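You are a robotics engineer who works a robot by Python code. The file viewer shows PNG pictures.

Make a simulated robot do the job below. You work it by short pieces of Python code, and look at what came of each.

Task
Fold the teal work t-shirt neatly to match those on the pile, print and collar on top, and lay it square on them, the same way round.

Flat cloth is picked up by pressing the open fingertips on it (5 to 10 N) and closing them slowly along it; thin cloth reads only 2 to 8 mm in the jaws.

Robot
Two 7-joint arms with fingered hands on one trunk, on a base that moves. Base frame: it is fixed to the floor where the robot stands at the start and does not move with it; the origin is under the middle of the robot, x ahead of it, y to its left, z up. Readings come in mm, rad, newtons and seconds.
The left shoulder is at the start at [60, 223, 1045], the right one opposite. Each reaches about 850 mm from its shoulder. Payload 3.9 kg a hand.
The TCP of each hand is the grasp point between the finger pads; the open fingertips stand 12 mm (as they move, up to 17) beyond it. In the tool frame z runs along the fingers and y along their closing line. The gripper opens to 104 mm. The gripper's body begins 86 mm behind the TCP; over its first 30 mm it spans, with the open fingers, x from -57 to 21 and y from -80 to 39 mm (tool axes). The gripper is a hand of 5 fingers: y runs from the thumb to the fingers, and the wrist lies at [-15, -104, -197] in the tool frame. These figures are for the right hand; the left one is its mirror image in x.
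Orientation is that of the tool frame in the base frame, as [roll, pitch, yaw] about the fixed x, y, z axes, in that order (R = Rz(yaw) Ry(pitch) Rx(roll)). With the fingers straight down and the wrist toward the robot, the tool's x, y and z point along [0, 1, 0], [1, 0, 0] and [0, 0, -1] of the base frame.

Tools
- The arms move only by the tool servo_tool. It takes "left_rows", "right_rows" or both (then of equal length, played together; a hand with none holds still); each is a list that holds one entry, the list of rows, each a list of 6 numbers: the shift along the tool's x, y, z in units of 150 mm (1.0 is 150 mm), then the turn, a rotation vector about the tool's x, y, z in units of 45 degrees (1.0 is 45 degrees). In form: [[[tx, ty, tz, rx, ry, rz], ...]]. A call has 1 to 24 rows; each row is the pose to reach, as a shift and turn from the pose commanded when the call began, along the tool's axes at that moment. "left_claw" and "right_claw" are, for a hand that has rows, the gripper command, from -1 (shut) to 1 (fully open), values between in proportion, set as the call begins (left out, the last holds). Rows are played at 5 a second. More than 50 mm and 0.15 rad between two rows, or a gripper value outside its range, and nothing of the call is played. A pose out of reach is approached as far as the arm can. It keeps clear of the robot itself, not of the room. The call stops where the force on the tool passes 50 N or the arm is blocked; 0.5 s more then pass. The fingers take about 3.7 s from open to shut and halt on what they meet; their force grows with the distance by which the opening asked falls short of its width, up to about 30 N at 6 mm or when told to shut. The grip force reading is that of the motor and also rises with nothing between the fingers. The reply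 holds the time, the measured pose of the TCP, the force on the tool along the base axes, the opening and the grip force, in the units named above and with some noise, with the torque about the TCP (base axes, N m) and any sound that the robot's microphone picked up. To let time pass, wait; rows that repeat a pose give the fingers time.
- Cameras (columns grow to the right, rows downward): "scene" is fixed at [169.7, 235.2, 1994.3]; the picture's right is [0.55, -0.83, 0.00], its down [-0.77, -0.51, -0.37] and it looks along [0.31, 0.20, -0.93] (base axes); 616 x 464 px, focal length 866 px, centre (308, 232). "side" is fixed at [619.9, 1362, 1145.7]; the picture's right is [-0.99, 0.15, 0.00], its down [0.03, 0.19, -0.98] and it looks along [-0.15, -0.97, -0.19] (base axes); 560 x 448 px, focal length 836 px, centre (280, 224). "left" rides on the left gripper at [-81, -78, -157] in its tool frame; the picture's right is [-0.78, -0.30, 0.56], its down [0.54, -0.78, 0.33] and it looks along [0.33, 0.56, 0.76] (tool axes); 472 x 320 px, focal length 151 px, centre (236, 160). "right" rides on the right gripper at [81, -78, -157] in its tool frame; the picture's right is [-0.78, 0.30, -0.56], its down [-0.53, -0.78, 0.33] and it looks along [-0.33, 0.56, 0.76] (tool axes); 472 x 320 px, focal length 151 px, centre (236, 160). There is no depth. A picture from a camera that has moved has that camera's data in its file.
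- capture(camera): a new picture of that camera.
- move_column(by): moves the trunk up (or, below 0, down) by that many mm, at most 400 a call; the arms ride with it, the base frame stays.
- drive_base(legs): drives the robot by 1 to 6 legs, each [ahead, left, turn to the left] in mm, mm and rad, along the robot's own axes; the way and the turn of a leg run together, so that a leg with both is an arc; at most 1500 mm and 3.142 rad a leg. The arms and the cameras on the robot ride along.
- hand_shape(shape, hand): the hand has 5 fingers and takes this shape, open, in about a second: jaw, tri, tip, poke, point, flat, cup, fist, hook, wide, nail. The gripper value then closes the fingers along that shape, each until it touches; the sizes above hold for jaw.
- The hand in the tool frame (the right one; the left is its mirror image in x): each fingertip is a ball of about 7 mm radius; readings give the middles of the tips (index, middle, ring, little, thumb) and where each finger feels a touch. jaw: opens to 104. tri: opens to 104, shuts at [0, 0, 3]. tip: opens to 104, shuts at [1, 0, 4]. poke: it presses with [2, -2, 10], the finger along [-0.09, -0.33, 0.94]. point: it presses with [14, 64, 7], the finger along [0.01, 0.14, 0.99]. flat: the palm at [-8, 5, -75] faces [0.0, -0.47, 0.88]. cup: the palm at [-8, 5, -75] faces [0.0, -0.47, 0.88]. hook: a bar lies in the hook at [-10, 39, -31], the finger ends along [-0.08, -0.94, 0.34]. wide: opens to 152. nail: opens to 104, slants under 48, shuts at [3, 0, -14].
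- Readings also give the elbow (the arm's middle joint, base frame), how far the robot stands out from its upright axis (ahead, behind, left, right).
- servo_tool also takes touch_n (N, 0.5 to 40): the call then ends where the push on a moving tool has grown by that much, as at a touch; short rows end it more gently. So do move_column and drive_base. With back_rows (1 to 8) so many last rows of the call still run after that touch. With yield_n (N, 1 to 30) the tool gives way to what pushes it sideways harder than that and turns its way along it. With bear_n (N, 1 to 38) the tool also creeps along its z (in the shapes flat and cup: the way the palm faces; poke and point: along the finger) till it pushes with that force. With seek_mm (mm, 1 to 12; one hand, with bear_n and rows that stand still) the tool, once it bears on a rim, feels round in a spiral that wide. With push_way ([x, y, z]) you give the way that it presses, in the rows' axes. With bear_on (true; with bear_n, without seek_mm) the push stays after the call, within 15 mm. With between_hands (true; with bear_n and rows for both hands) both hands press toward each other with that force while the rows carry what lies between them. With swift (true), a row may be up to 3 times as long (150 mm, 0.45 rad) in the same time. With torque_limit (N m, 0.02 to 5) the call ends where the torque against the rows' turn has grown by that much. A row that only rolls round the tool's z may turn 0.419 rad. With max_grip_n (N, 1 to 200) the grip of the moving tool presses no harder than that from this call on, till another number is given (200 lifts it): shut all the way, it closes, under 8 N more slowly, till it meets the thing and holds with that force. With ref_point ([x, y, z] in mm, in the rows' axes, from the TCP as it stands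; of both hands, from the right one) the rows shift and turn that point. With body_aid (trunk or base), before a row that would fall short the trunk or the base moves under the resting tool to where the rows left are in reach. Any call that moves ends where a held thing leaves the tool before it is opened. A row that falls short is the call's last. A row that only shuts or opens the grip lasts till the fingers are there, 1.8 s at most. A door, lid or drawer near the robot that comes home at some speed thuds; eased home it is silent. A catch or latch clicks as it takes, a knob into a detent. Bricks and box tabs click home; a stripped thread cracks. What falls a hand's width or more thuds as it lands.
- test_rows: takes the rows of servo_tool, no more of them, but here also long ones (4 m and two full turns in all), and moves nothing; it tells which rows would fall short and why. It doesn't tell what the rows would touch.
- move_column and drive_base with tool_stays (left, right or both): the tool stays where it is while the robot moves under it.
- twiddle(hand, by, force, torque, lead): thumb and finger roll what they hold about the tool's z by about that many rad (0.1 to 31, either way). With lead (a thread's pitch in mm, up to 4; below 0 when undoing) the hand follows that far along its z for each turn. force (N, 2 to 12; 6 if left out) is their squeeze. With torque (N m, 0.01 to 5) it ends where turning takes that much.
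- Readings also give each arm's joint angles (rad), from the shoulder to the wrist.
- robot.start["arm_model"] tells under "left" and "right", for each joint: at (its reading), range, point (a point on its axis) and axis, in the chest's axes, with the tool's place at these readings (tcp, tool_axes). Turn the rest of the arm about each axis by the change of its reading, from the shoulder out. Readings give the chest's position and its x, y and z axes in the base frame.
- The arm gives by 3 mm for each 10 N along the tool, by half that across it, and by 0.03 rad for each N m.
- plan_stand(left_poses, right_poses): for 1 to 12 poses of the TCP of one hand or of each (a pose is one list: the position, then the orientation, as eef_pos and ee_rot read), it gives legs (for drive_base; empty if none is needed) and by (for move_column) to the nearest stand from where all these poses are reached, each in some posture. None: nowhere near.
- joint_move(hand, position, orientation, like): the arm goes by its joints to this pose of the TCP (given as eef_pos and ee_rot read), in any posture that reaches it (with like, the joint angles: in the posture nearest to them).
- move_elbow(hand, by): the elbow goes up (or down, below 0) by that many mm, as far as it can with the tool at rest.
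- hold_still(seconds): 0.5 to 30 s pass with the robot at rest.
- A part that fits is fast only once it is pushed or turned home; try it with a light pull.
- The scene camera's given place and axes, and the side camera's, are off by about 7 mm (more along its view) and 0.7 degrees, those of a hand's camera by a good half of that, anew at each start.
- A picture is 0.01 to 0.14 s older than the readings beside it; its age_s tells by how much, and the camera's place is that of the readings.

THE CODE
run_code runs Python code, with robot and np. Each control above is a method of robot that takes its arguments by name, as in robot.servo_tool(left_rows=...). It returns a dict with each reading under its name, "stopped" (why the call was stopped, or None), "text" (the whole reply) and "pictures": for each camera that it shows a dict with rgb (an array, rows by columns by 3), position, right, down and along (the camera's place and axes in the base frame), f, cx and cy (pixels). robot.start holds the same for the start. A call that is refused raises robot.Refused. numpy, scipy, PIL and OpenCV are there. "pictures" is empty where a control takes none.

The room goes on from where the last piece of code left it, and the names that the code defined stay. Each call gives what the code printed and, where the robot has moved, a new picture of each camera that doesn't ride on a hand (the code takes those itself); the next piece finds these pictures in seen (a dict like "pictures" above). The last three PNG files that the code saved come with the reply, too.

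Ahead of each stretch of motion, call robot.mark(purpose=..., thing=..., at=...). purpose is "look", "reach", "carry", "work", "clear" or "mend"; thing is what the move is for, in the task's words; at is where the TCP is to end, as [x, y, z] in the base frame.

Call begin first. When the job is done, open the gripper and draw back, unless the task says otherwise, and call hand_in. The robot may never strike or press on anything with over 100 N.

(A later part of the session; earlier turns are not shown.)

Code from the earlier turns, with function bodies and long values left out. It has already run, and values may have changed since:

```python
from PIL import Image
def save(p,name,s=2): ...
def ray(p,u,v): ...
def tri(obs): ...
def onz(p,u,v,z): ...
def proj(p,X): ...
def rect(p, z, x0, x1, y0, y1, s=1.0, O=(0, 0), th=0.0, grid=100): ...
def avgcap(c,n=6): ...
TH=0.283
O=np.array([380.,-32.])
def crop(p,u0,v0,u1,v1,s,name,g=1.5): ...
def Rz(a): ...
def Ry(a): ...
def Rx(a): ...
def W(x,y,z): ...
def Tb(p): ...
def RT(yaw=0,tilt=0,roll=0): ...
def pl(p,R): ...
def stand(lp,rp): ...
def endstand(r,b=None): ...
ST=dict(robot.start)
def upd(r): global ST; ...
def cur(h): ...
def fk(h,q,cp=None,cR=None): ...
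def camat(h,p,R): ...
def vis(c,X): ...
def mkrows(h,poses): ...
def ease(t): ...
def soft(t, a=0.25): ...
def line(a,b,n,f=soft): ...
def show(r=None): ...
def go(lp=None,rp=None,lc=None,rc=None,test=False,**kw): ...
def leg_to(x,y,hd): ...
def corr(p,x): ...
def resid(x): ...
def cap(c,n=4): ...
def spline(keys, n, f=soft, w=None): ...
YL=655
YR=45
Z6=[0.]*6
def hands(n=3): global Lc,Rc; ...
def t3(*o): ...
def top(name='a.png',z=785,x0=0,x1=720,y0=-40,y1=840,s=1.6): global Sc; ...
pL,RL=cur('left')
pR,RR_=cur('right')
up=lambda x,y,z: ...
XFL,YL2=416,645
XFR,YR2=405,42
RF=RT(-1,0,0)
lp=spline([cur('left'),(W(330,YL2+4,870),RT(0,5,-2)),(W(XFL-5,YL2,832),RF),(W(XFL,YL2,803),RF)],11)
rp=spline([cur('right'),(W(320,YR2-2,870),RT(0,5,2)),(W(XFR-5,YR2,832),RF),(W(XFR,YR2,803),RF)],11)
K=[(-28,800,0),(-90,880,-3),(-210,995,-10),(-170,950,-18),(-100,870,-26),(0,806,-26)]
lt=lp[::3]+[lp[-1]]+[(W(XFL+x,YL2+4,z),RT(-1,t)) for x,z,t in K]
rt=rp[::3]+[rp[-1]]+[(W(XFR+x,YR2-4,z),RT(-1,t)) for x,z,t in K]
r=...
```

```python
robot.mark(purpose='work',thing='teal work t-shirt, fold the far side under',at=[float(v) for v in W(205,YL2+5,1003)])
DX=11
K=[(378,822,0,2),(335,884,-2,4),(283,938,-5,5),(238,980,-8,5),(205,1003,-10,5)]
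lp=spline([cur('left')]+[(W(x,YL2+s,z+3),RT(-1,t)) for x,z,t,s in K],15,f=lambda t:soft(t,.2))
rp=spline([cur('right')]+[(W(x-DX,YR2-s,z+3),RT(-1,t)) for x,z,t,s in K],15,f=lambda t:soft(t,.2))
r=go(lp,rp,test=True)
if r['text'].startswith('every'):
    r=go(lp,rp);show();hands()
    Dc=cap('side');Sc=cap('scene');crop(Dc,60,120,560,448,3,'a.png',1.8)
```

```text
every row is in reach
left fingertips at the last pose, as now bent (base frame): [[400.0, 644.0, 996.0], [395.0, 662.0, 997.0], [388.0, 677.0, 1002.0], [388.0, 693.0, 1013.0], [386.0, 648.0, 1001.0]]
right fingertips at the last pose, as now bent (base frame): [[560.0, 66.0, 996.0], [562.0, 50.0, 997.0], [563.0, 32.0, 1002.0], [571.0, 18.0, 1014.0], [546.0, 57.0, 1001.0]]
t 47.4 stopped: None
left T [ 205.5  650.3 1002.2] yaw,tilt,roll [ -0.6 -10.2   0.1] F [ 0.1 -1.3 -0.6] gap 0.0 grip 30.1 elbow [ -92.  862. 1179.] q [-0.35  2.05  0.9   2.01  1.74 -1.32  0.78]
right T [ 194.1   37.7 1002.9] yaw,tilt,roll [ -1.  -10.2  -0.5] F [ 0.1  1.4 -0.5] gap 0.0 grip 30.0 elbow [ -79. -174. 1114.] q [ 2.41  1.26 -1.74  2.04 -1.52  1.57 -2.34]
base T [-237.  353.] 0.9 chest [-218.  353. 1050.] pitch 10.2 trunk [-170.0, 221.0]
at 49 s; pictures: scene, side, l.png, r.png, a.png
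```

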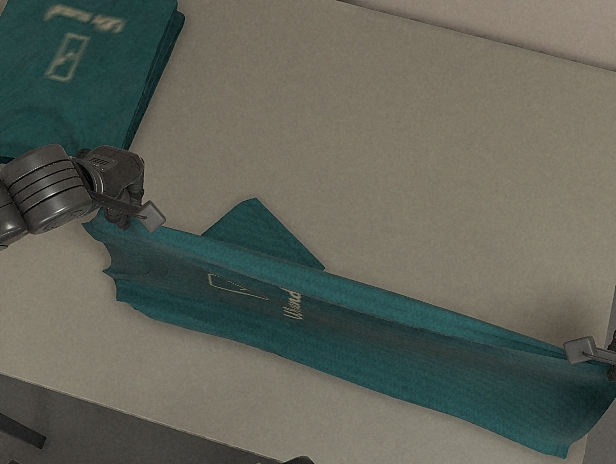

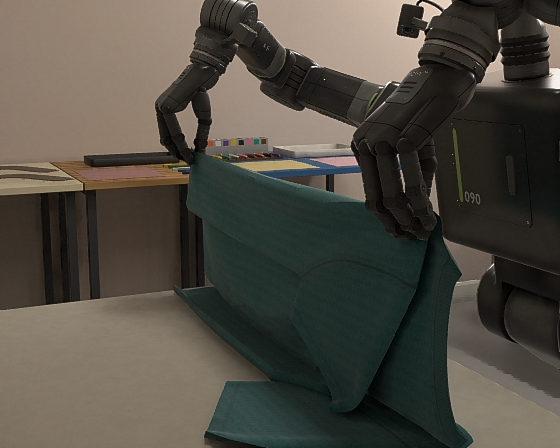

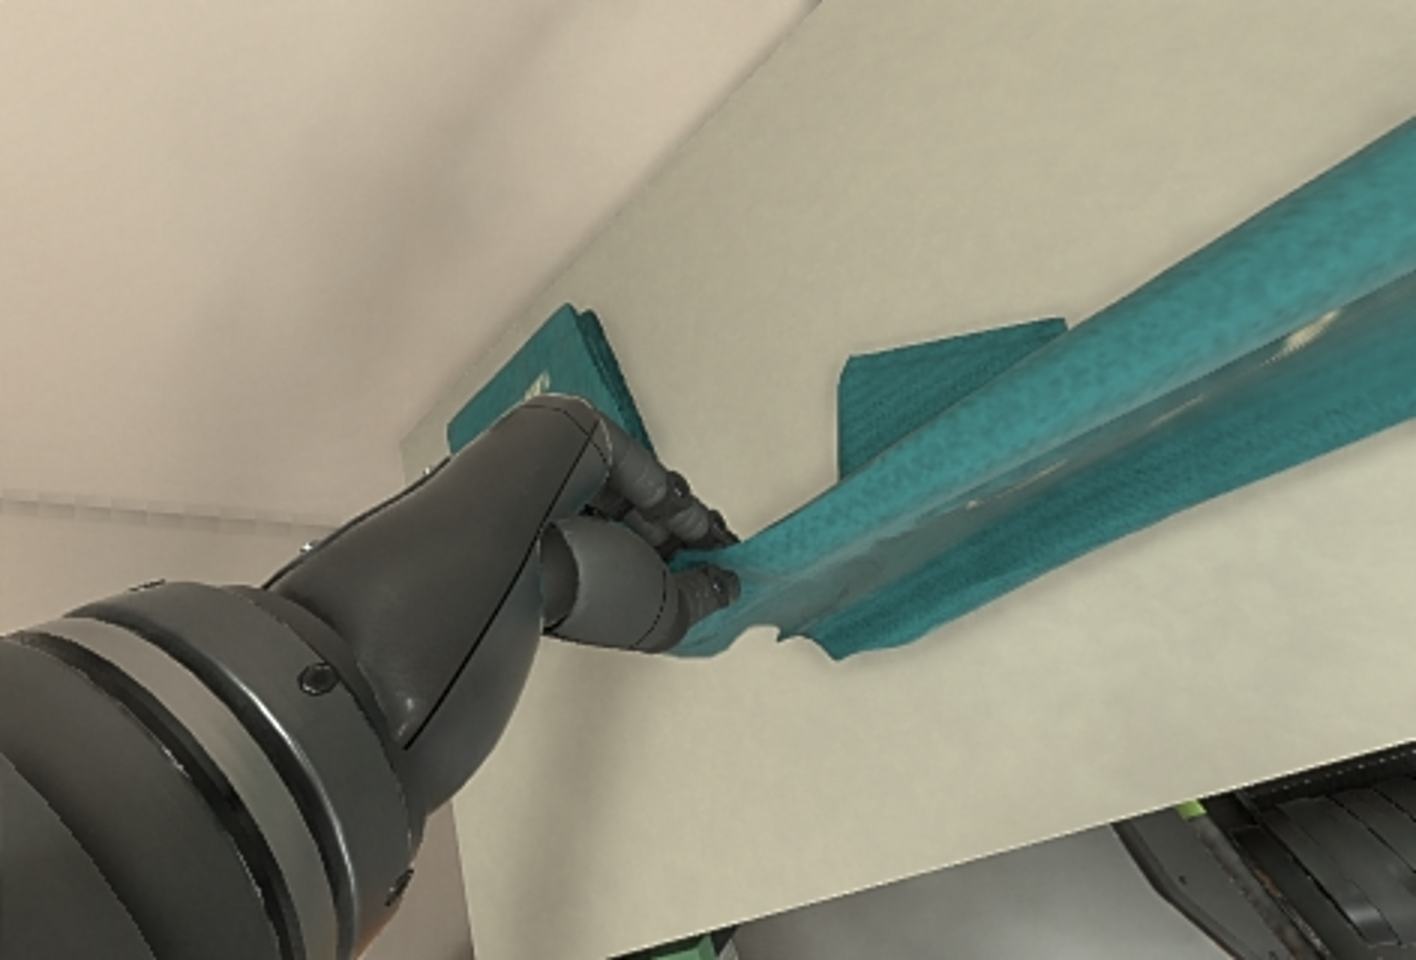

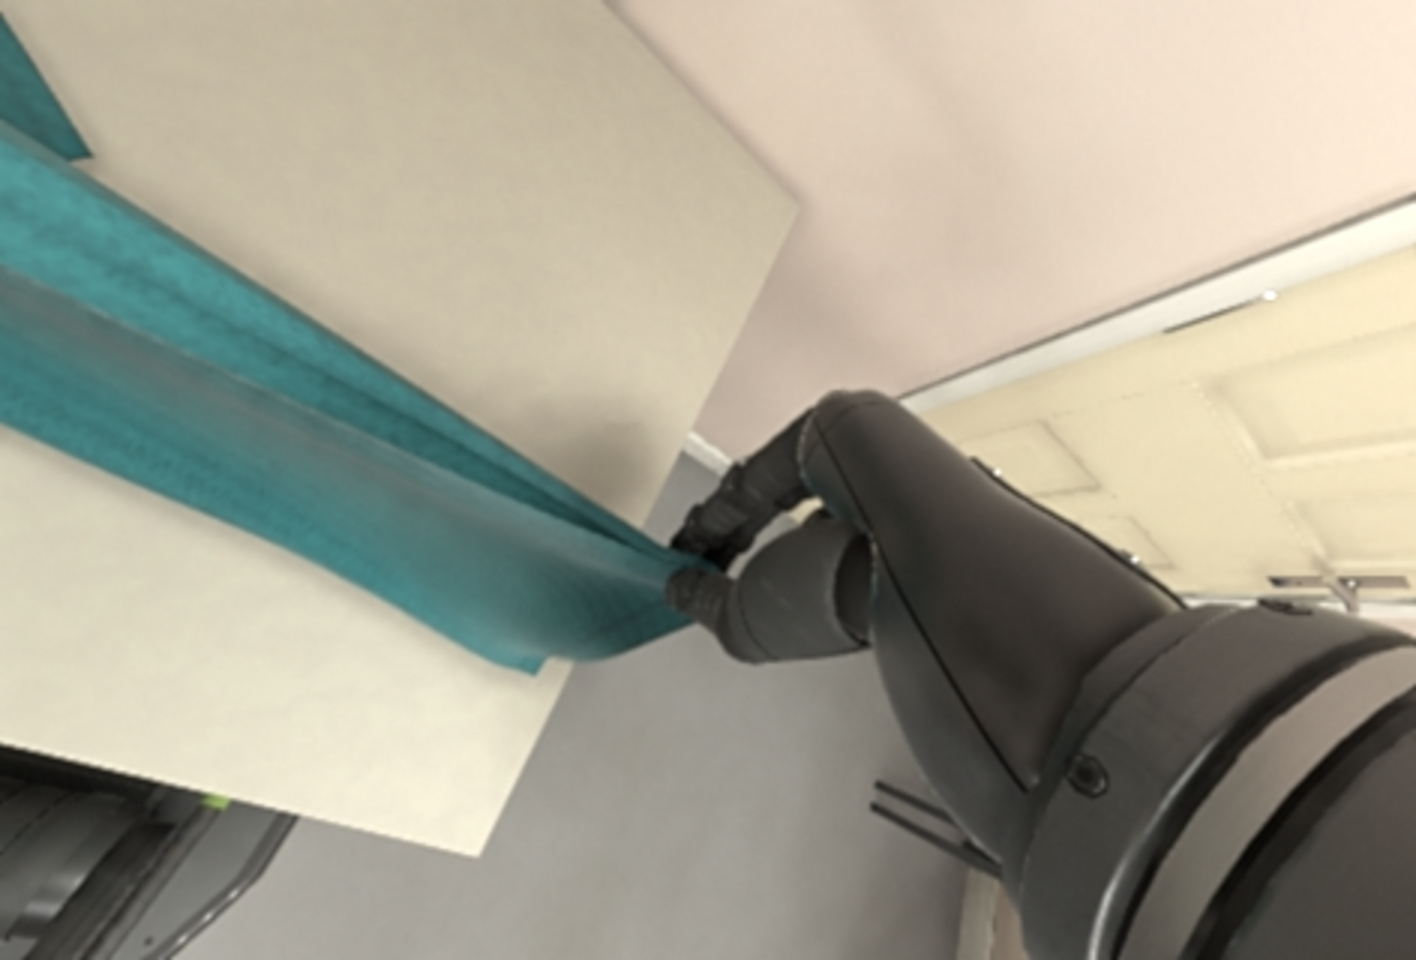

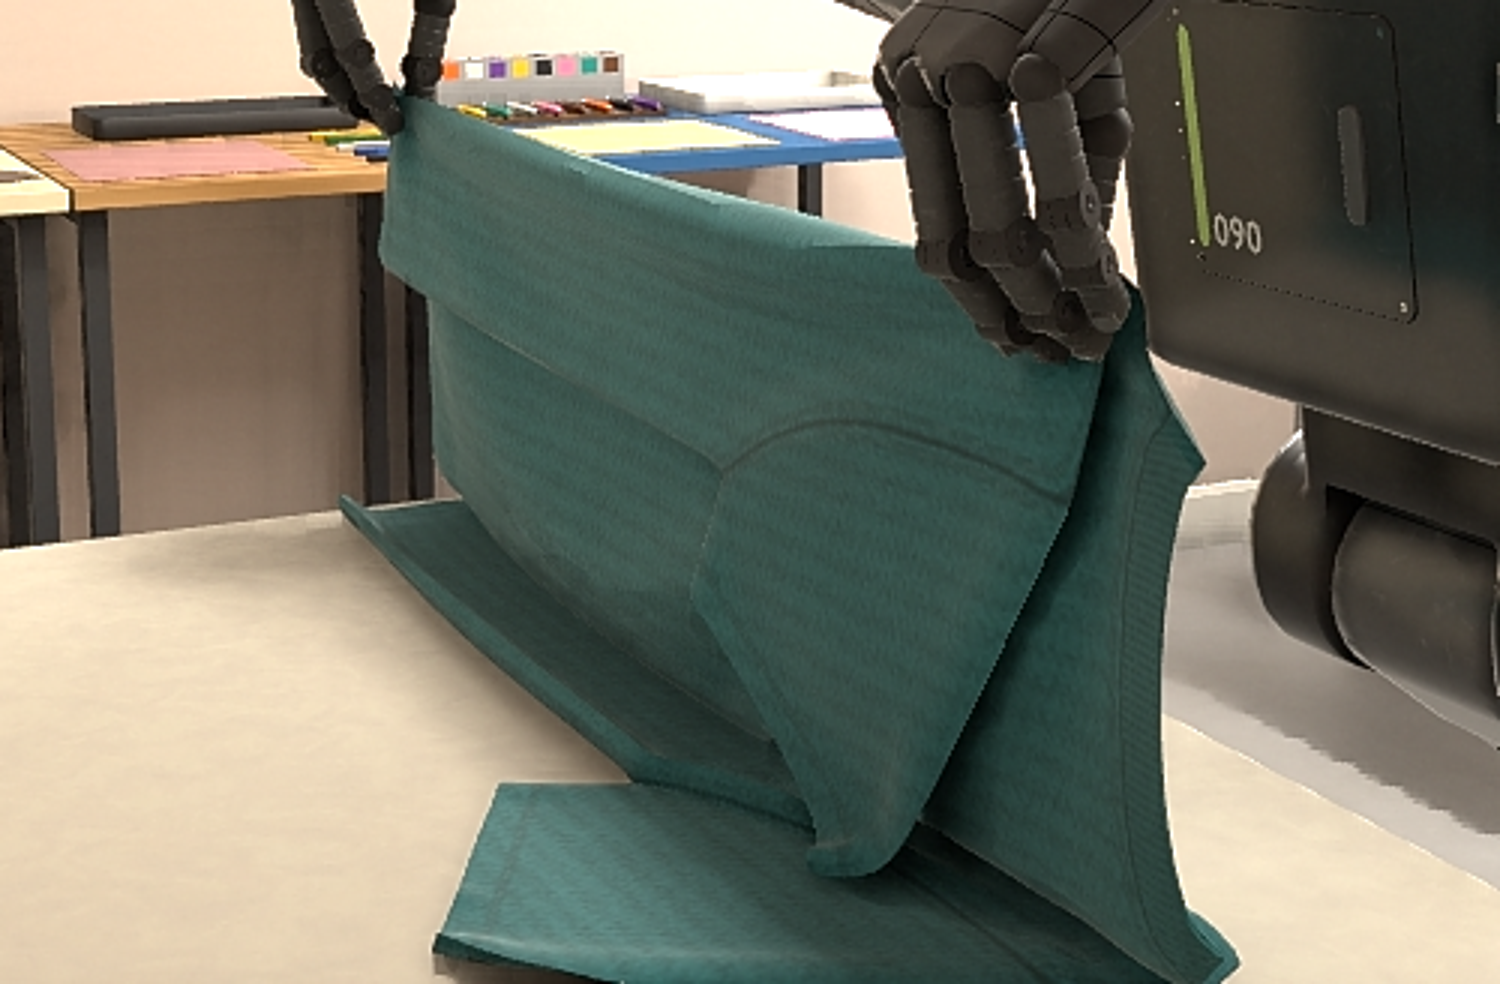

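```python
def ony(p,u,v,y):
    o,d=ray(p,u,v);o2=Tb(o);d2=Rz(-TH)@d;return (o2+d2*(y-o2[1])/d2[1]).round()
for n,(u,v,y) in dict(tipbottom=(845,877,548),tipend=(810,855,543),cufflow=(692,597,412),pit=(722,470,428),hemcorner=(382,262,16),nearflapcorner=(343,497,20),neartip=(435,940,545),nearcufflow=(500,785,412),nearpit=(633,782,430),bodyhem=(438,455,18)).items():
    print(n,ony(Dc,60+u/3,120+v/3,y))
top('a.png')
Dc=cap('side',8);crop(Dc,270,330,420,448,8,'b.png',2.6)
crop(Dc,160,260,310,400,8,'c.png',2.4)
```

```text
tipbottom [212. 548. 783.]
tipend [224. 543. 791.]
cufflow [206. 412. 845.]
pit [201. 428. 900.]
hemcorner [197.  16. 916.]
nearflapcorner [224.  20. 791.]
neartip [364. 545. 788.]
nearcufflow [288. 412. 781.]
nearpit [240. 430. 780.]
bodyhem [169.  18. 808.]
at 49 s; pictures: a.png, b.png, c.png
```

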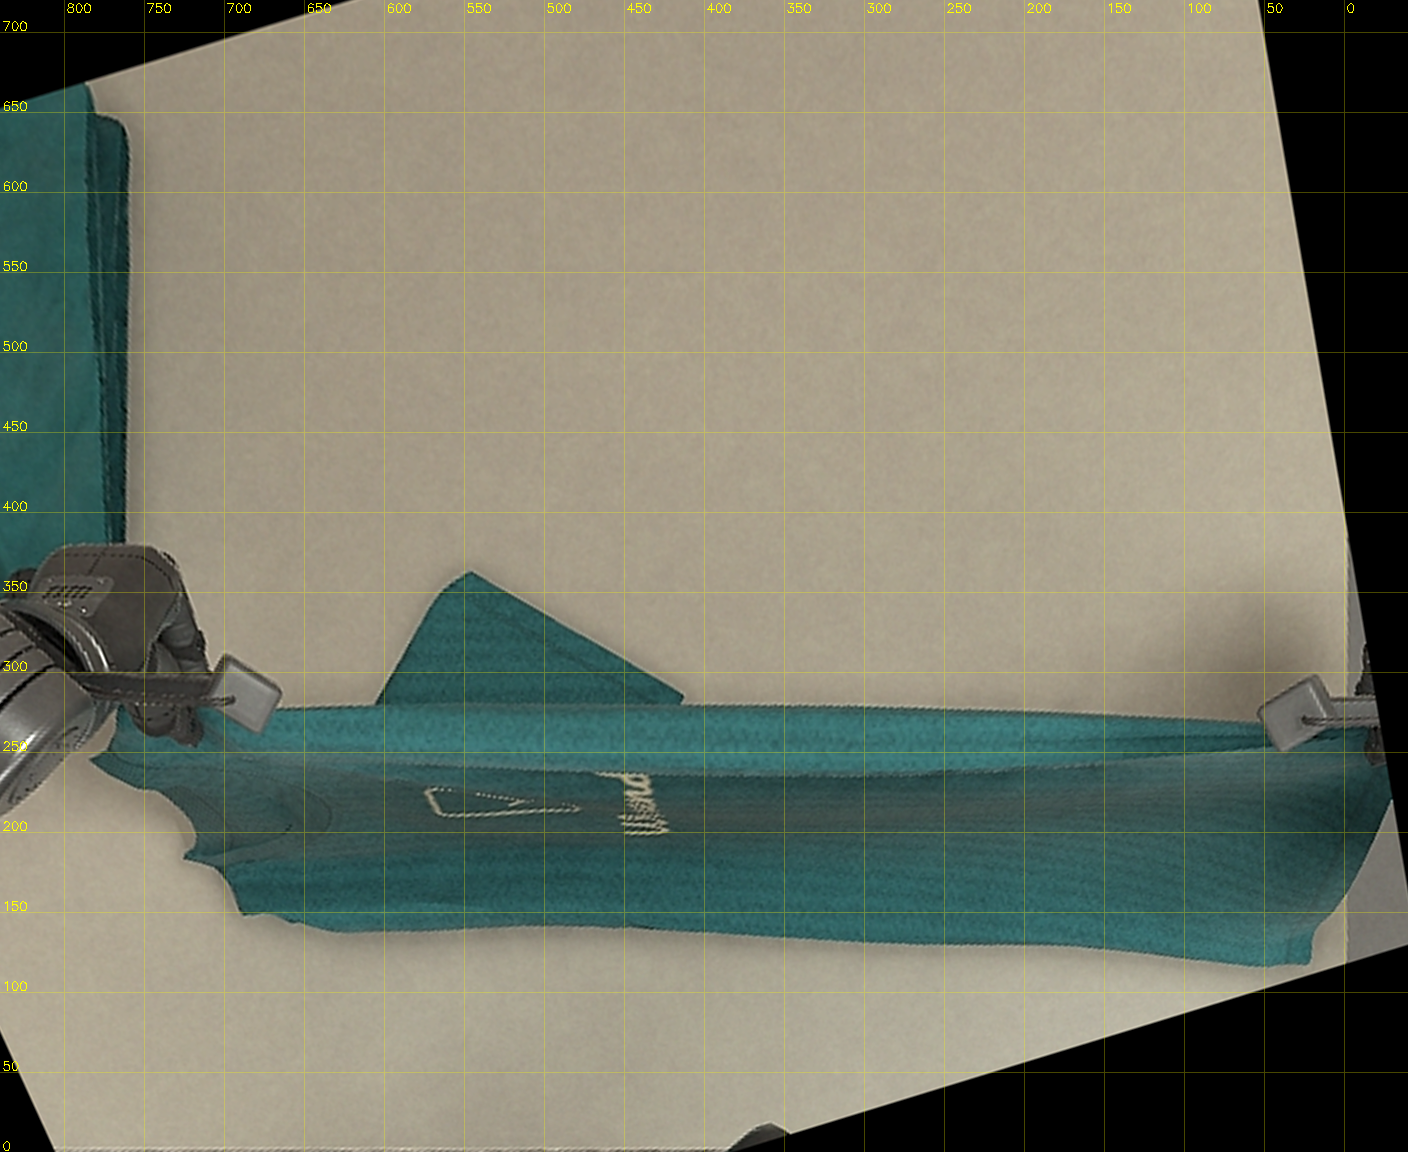

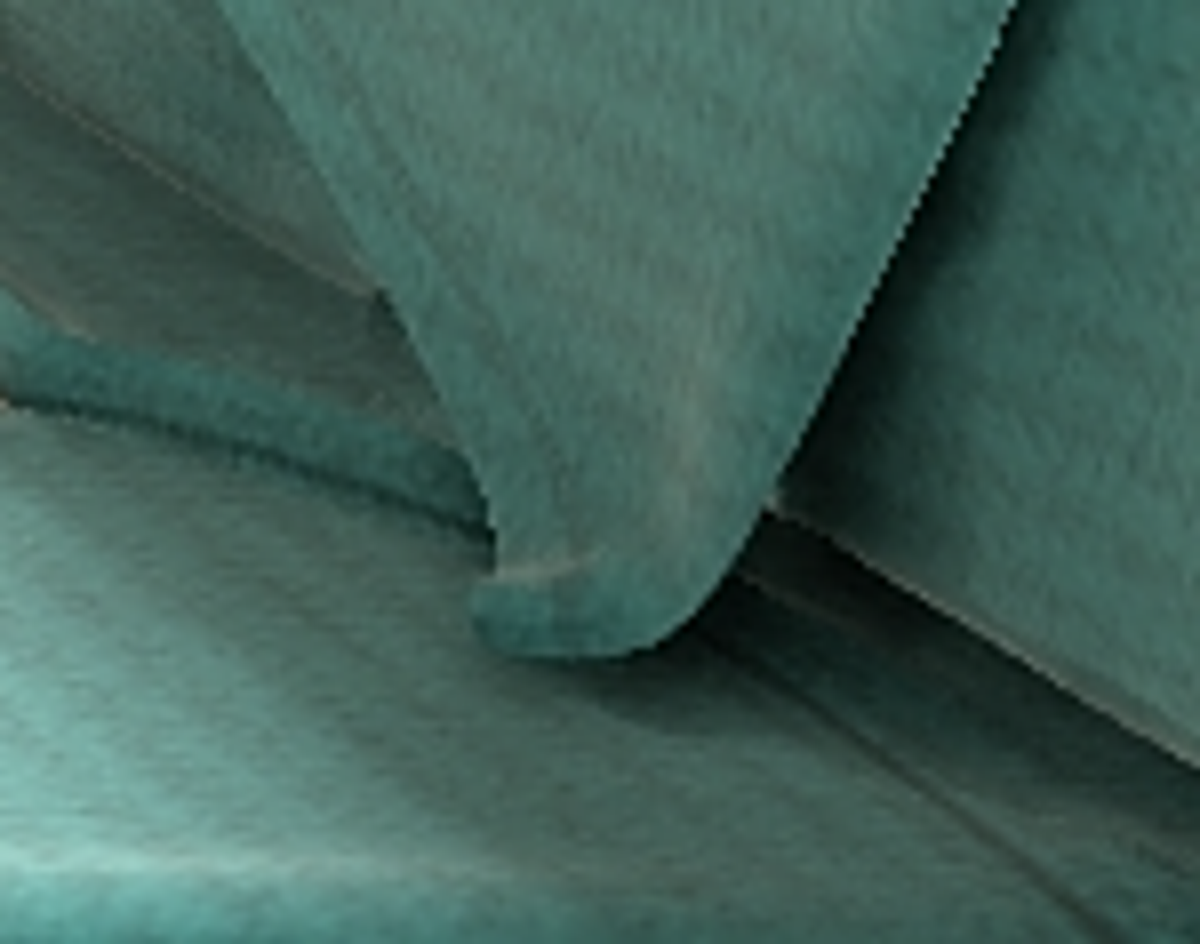

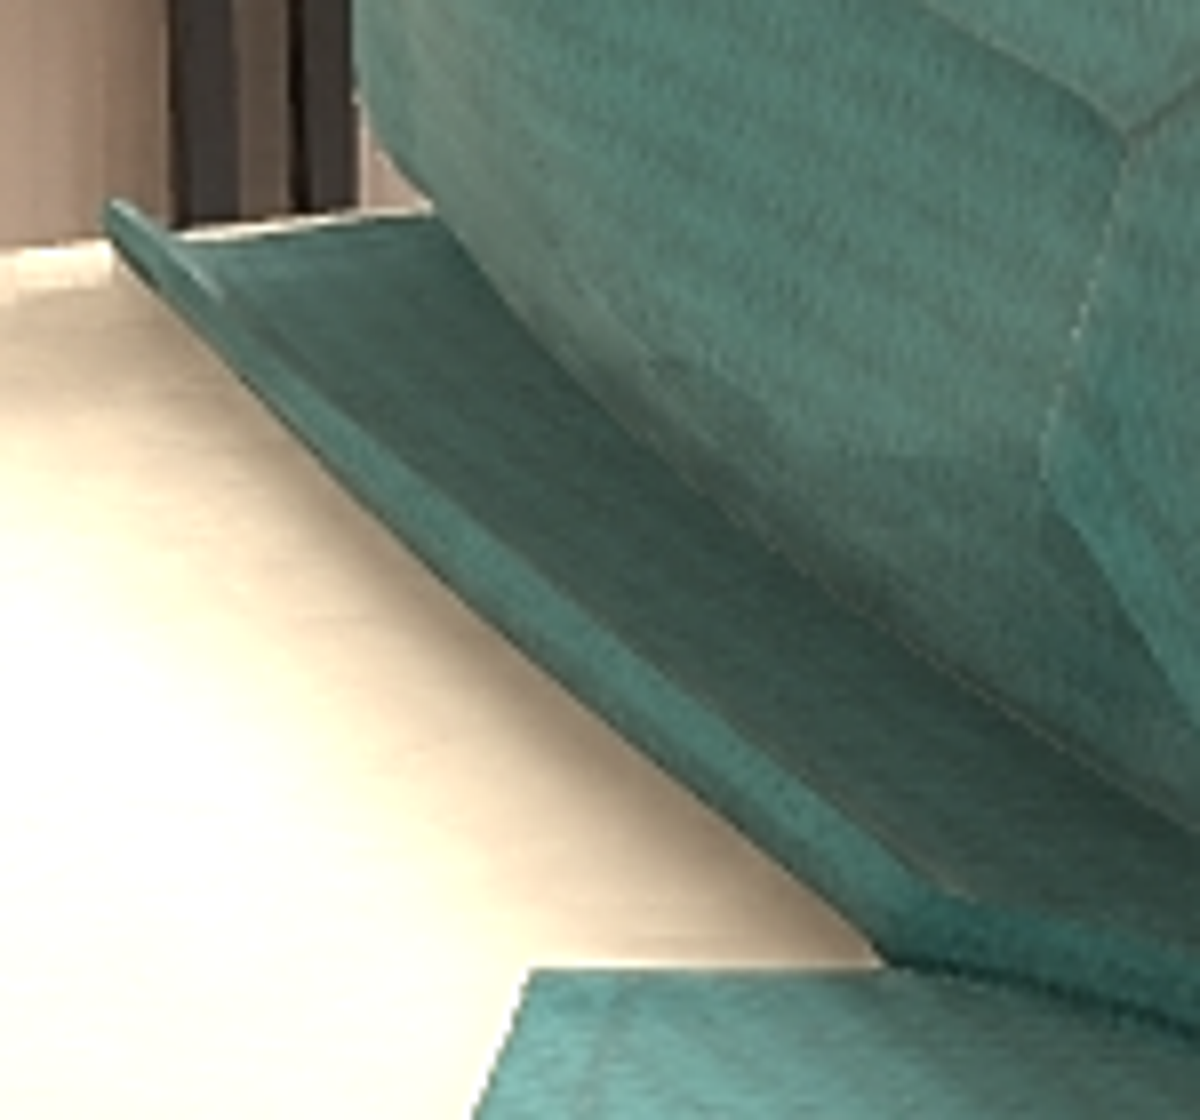

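```python
lp=spline([cur('left'),(W(200,YL2+5,1020),RT(-1.5,-10)),(W(184,YL2+5,1036),RT(-2,-10))],5)
rp=spline([cur('right'),(W(186,YR2-5,1020),RT(-1.5,-10)),(W(165,YR2-5,1036),RT(-2,-10))],5)
r=go(lp,rp);show()
def sidev(name='b.png',box=(130,120,560,448),s=3,g=2.0):
    global Dc
    Dc=cap('side',6);crop(Dc,*box,s,name,g)
top('a.png');sidev();crop(Dc,290,330,480,448,7,'c.png',2.6)
```

```text
t 50.1 stopped: None
left T [ 183.6  650.5 1036.1] yaw,tilt,roll [ -2.1 -10.1  -0. ] F [-0.1 -1.5 -0.7] gap 0.0 grip 30.0 elbow [-104.  866. 1180.] q [-0.3   2.02  0.96  2.01  1.81 -1.42  0.75]
right T [ 164.6   36.7 1035.9] yaw,tilt,roll [-1.9 -9.9  0.2] F [ 0.   1.6 -0.6] gap 0.0 grip 29.6 elbow [ -92. -177. 1120.] q [ 2.5   1.29 -1.7   2.07 -1.44  1.67 -2.32]
base T [-237.  353.] 0.9 chest [-219.  353. 1052.] pitch 10.0 trunk [-170.0, 221.0]
at 51 s; pictures: scene, side, a.png, b.png, c.png
```

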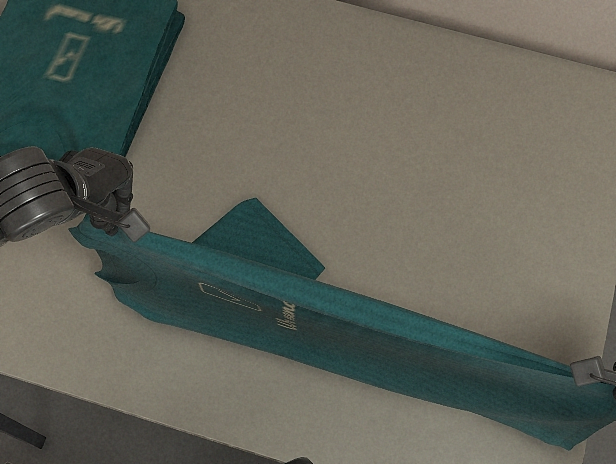

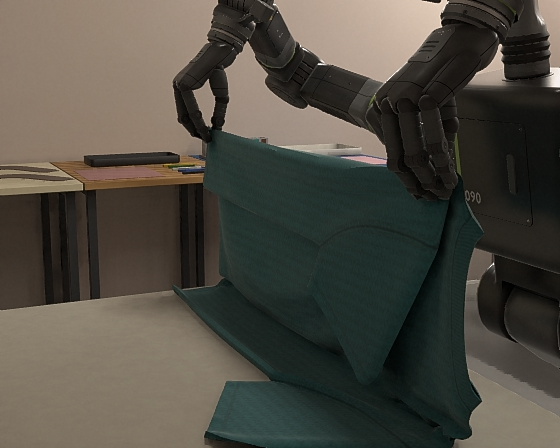

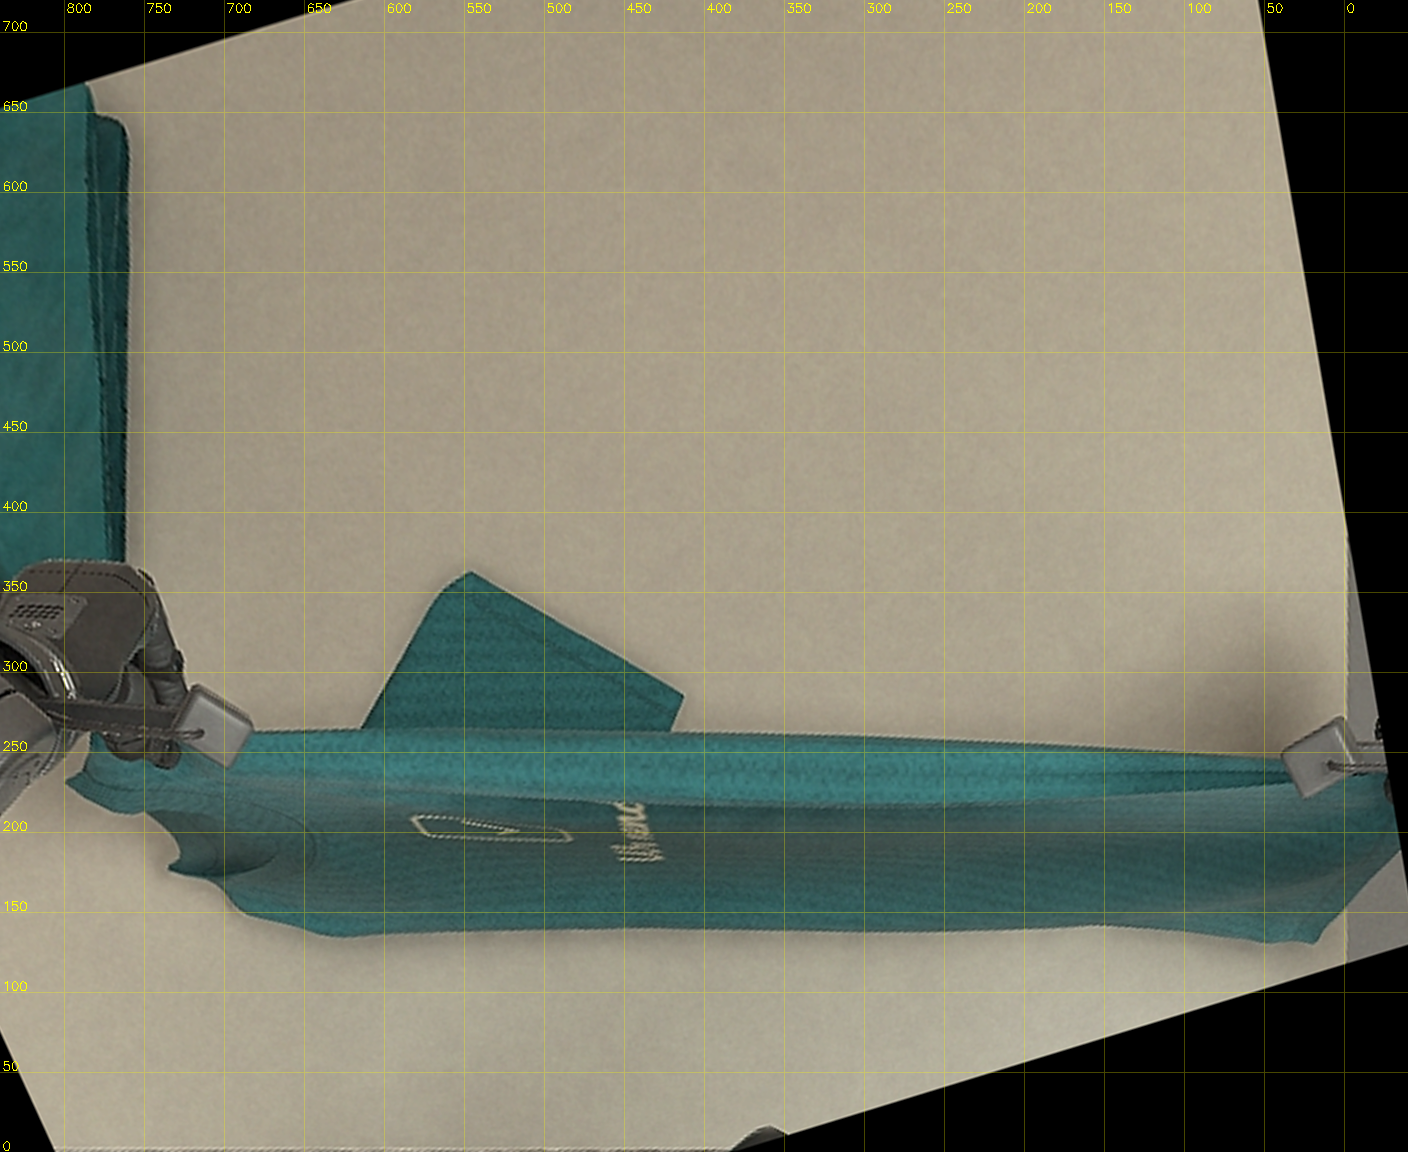

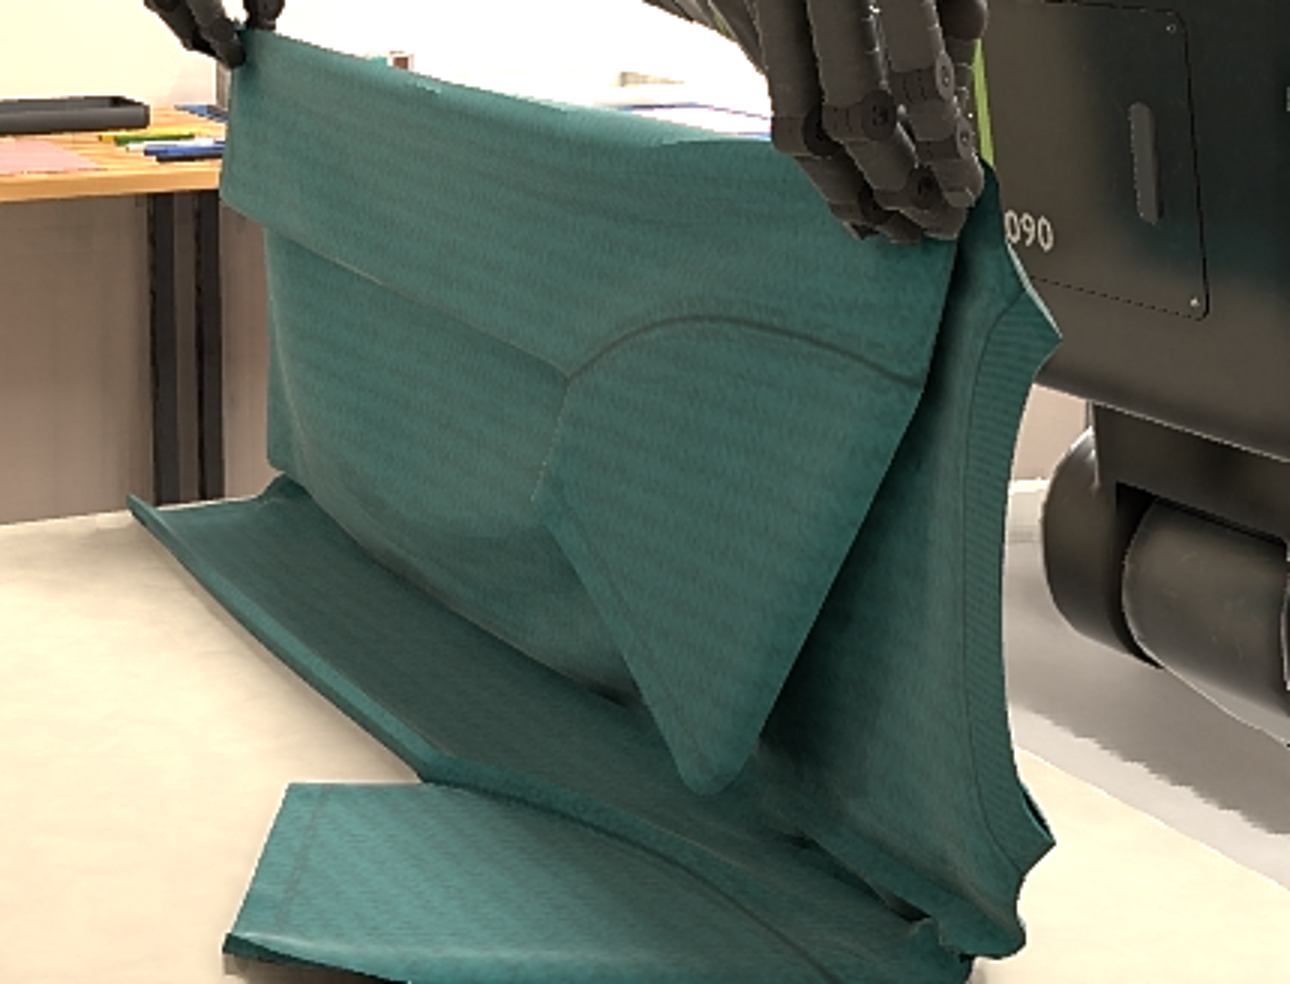

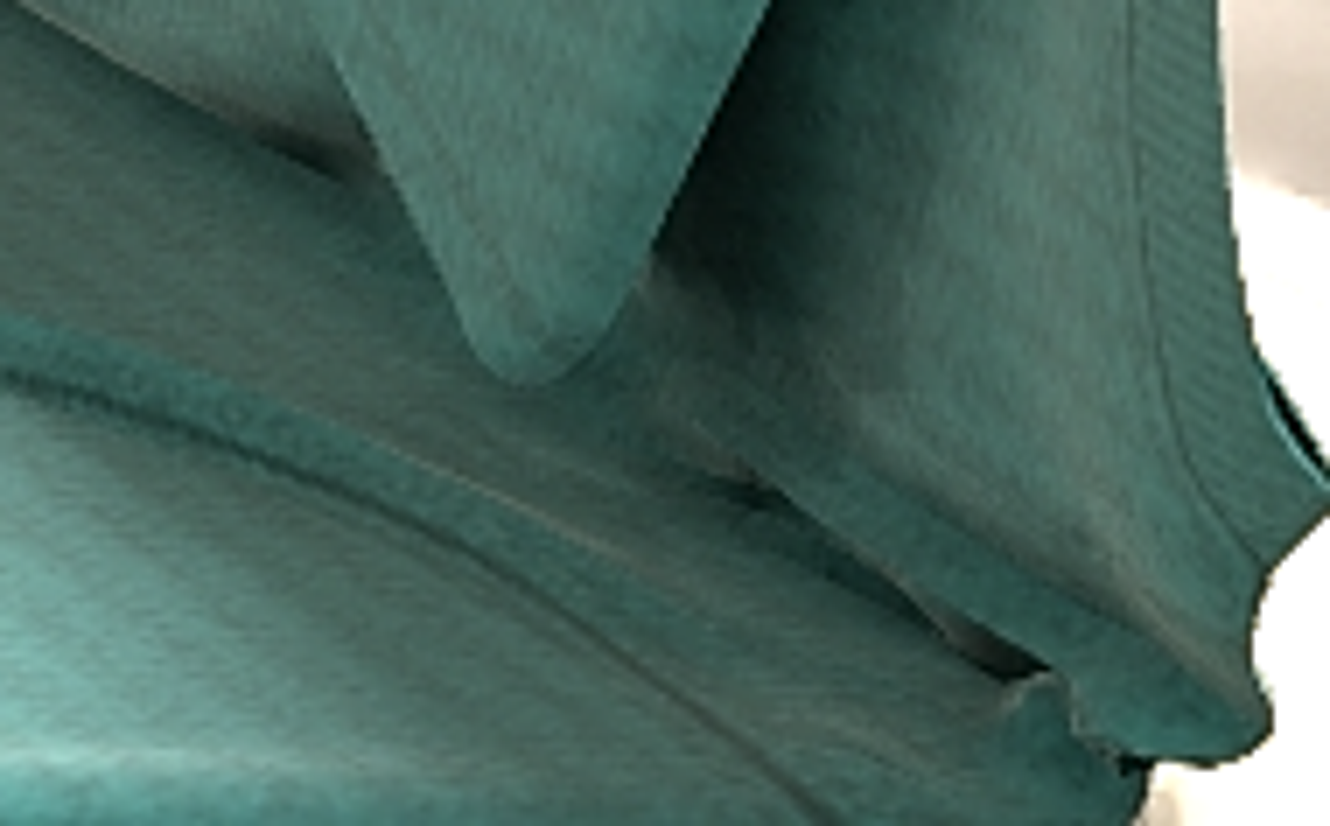

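```python
print(ony(Dc,365,385,548))
robot.mark(purpose='work',thing='teal work t-shirt, fold the far side under',at=[float(v) for v in W(400,YL2+5,806)])
DX=18
K=[(183,1018,-13),(202,1003,-16),(224,986,-19),(245,962,-22)]
lp=spline([cur('left')]+[(W(x,YL2+5,z),RT(-2,t)) for x,z,t in K],9,f=lambda t:soft(t,.2))
rp=spline([cur('right')]+[(W(x-DX,YR2-5,z),RT(-2,t)) for x,z,t in K],9,f=lambda t:soft(t,.2))
r=go(lp,rp,test=True)
if r['text'].startswith('every'):
    r=go(lp,rp);show();top('a.png');sidev(box=(100,140,530,448));crop(Dc,250,330,440,448,7,'c.png',2.6)
```

```text
[185. 548. 809.]
every row is in reach
left fingertips at the last pose, as now bent (base frame): [[438.0, 654.0, 956.0], [433.0, 672.0, 957.0], [428.0, 688.0, 962.0], [430.0, 704.0, 972.0], [425.0, 658.0, 962.0]]
right fingertips at the last pose, as now bent (base frame): [[590.0, 75.0, 954.0], [593.0, 59.0, 956.0], [594.0, 41.0, 961.0], [604.0, 27.0, 972.0], [578.0, 66.0, 962.0]]
t 53.4 stopped: None
left T [245.  649.4 961.7] yaw,tilt,roll [ -1.8 -21.8  -0. ] F [ 0.  -1.4 -0.7] gap 0.0 grip 29.4 elbow [ -34.  831. 1191.] q [-0.56  2.22  0.88  1.75  1.88 -1.3   0.63]
right T [226.7  37.1 961.5] yaw,tilt,roll [ -2.  -22.1   0.3] F [-0.   1.4 -0.5] gap 0.0 grip 30.0 elbow [ -38. -155. 1126.] q [ 2.32  1.12 -1.84  1.82 -1.45  1.55 -2.42]
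base T [-237.  353.] 0.9 chest [-218.  353. 1051.] pitch 10.2 trunk [-170.0, 221.0]
at 54 s; pictures: scene, side, a.png, b.png, c.png
```

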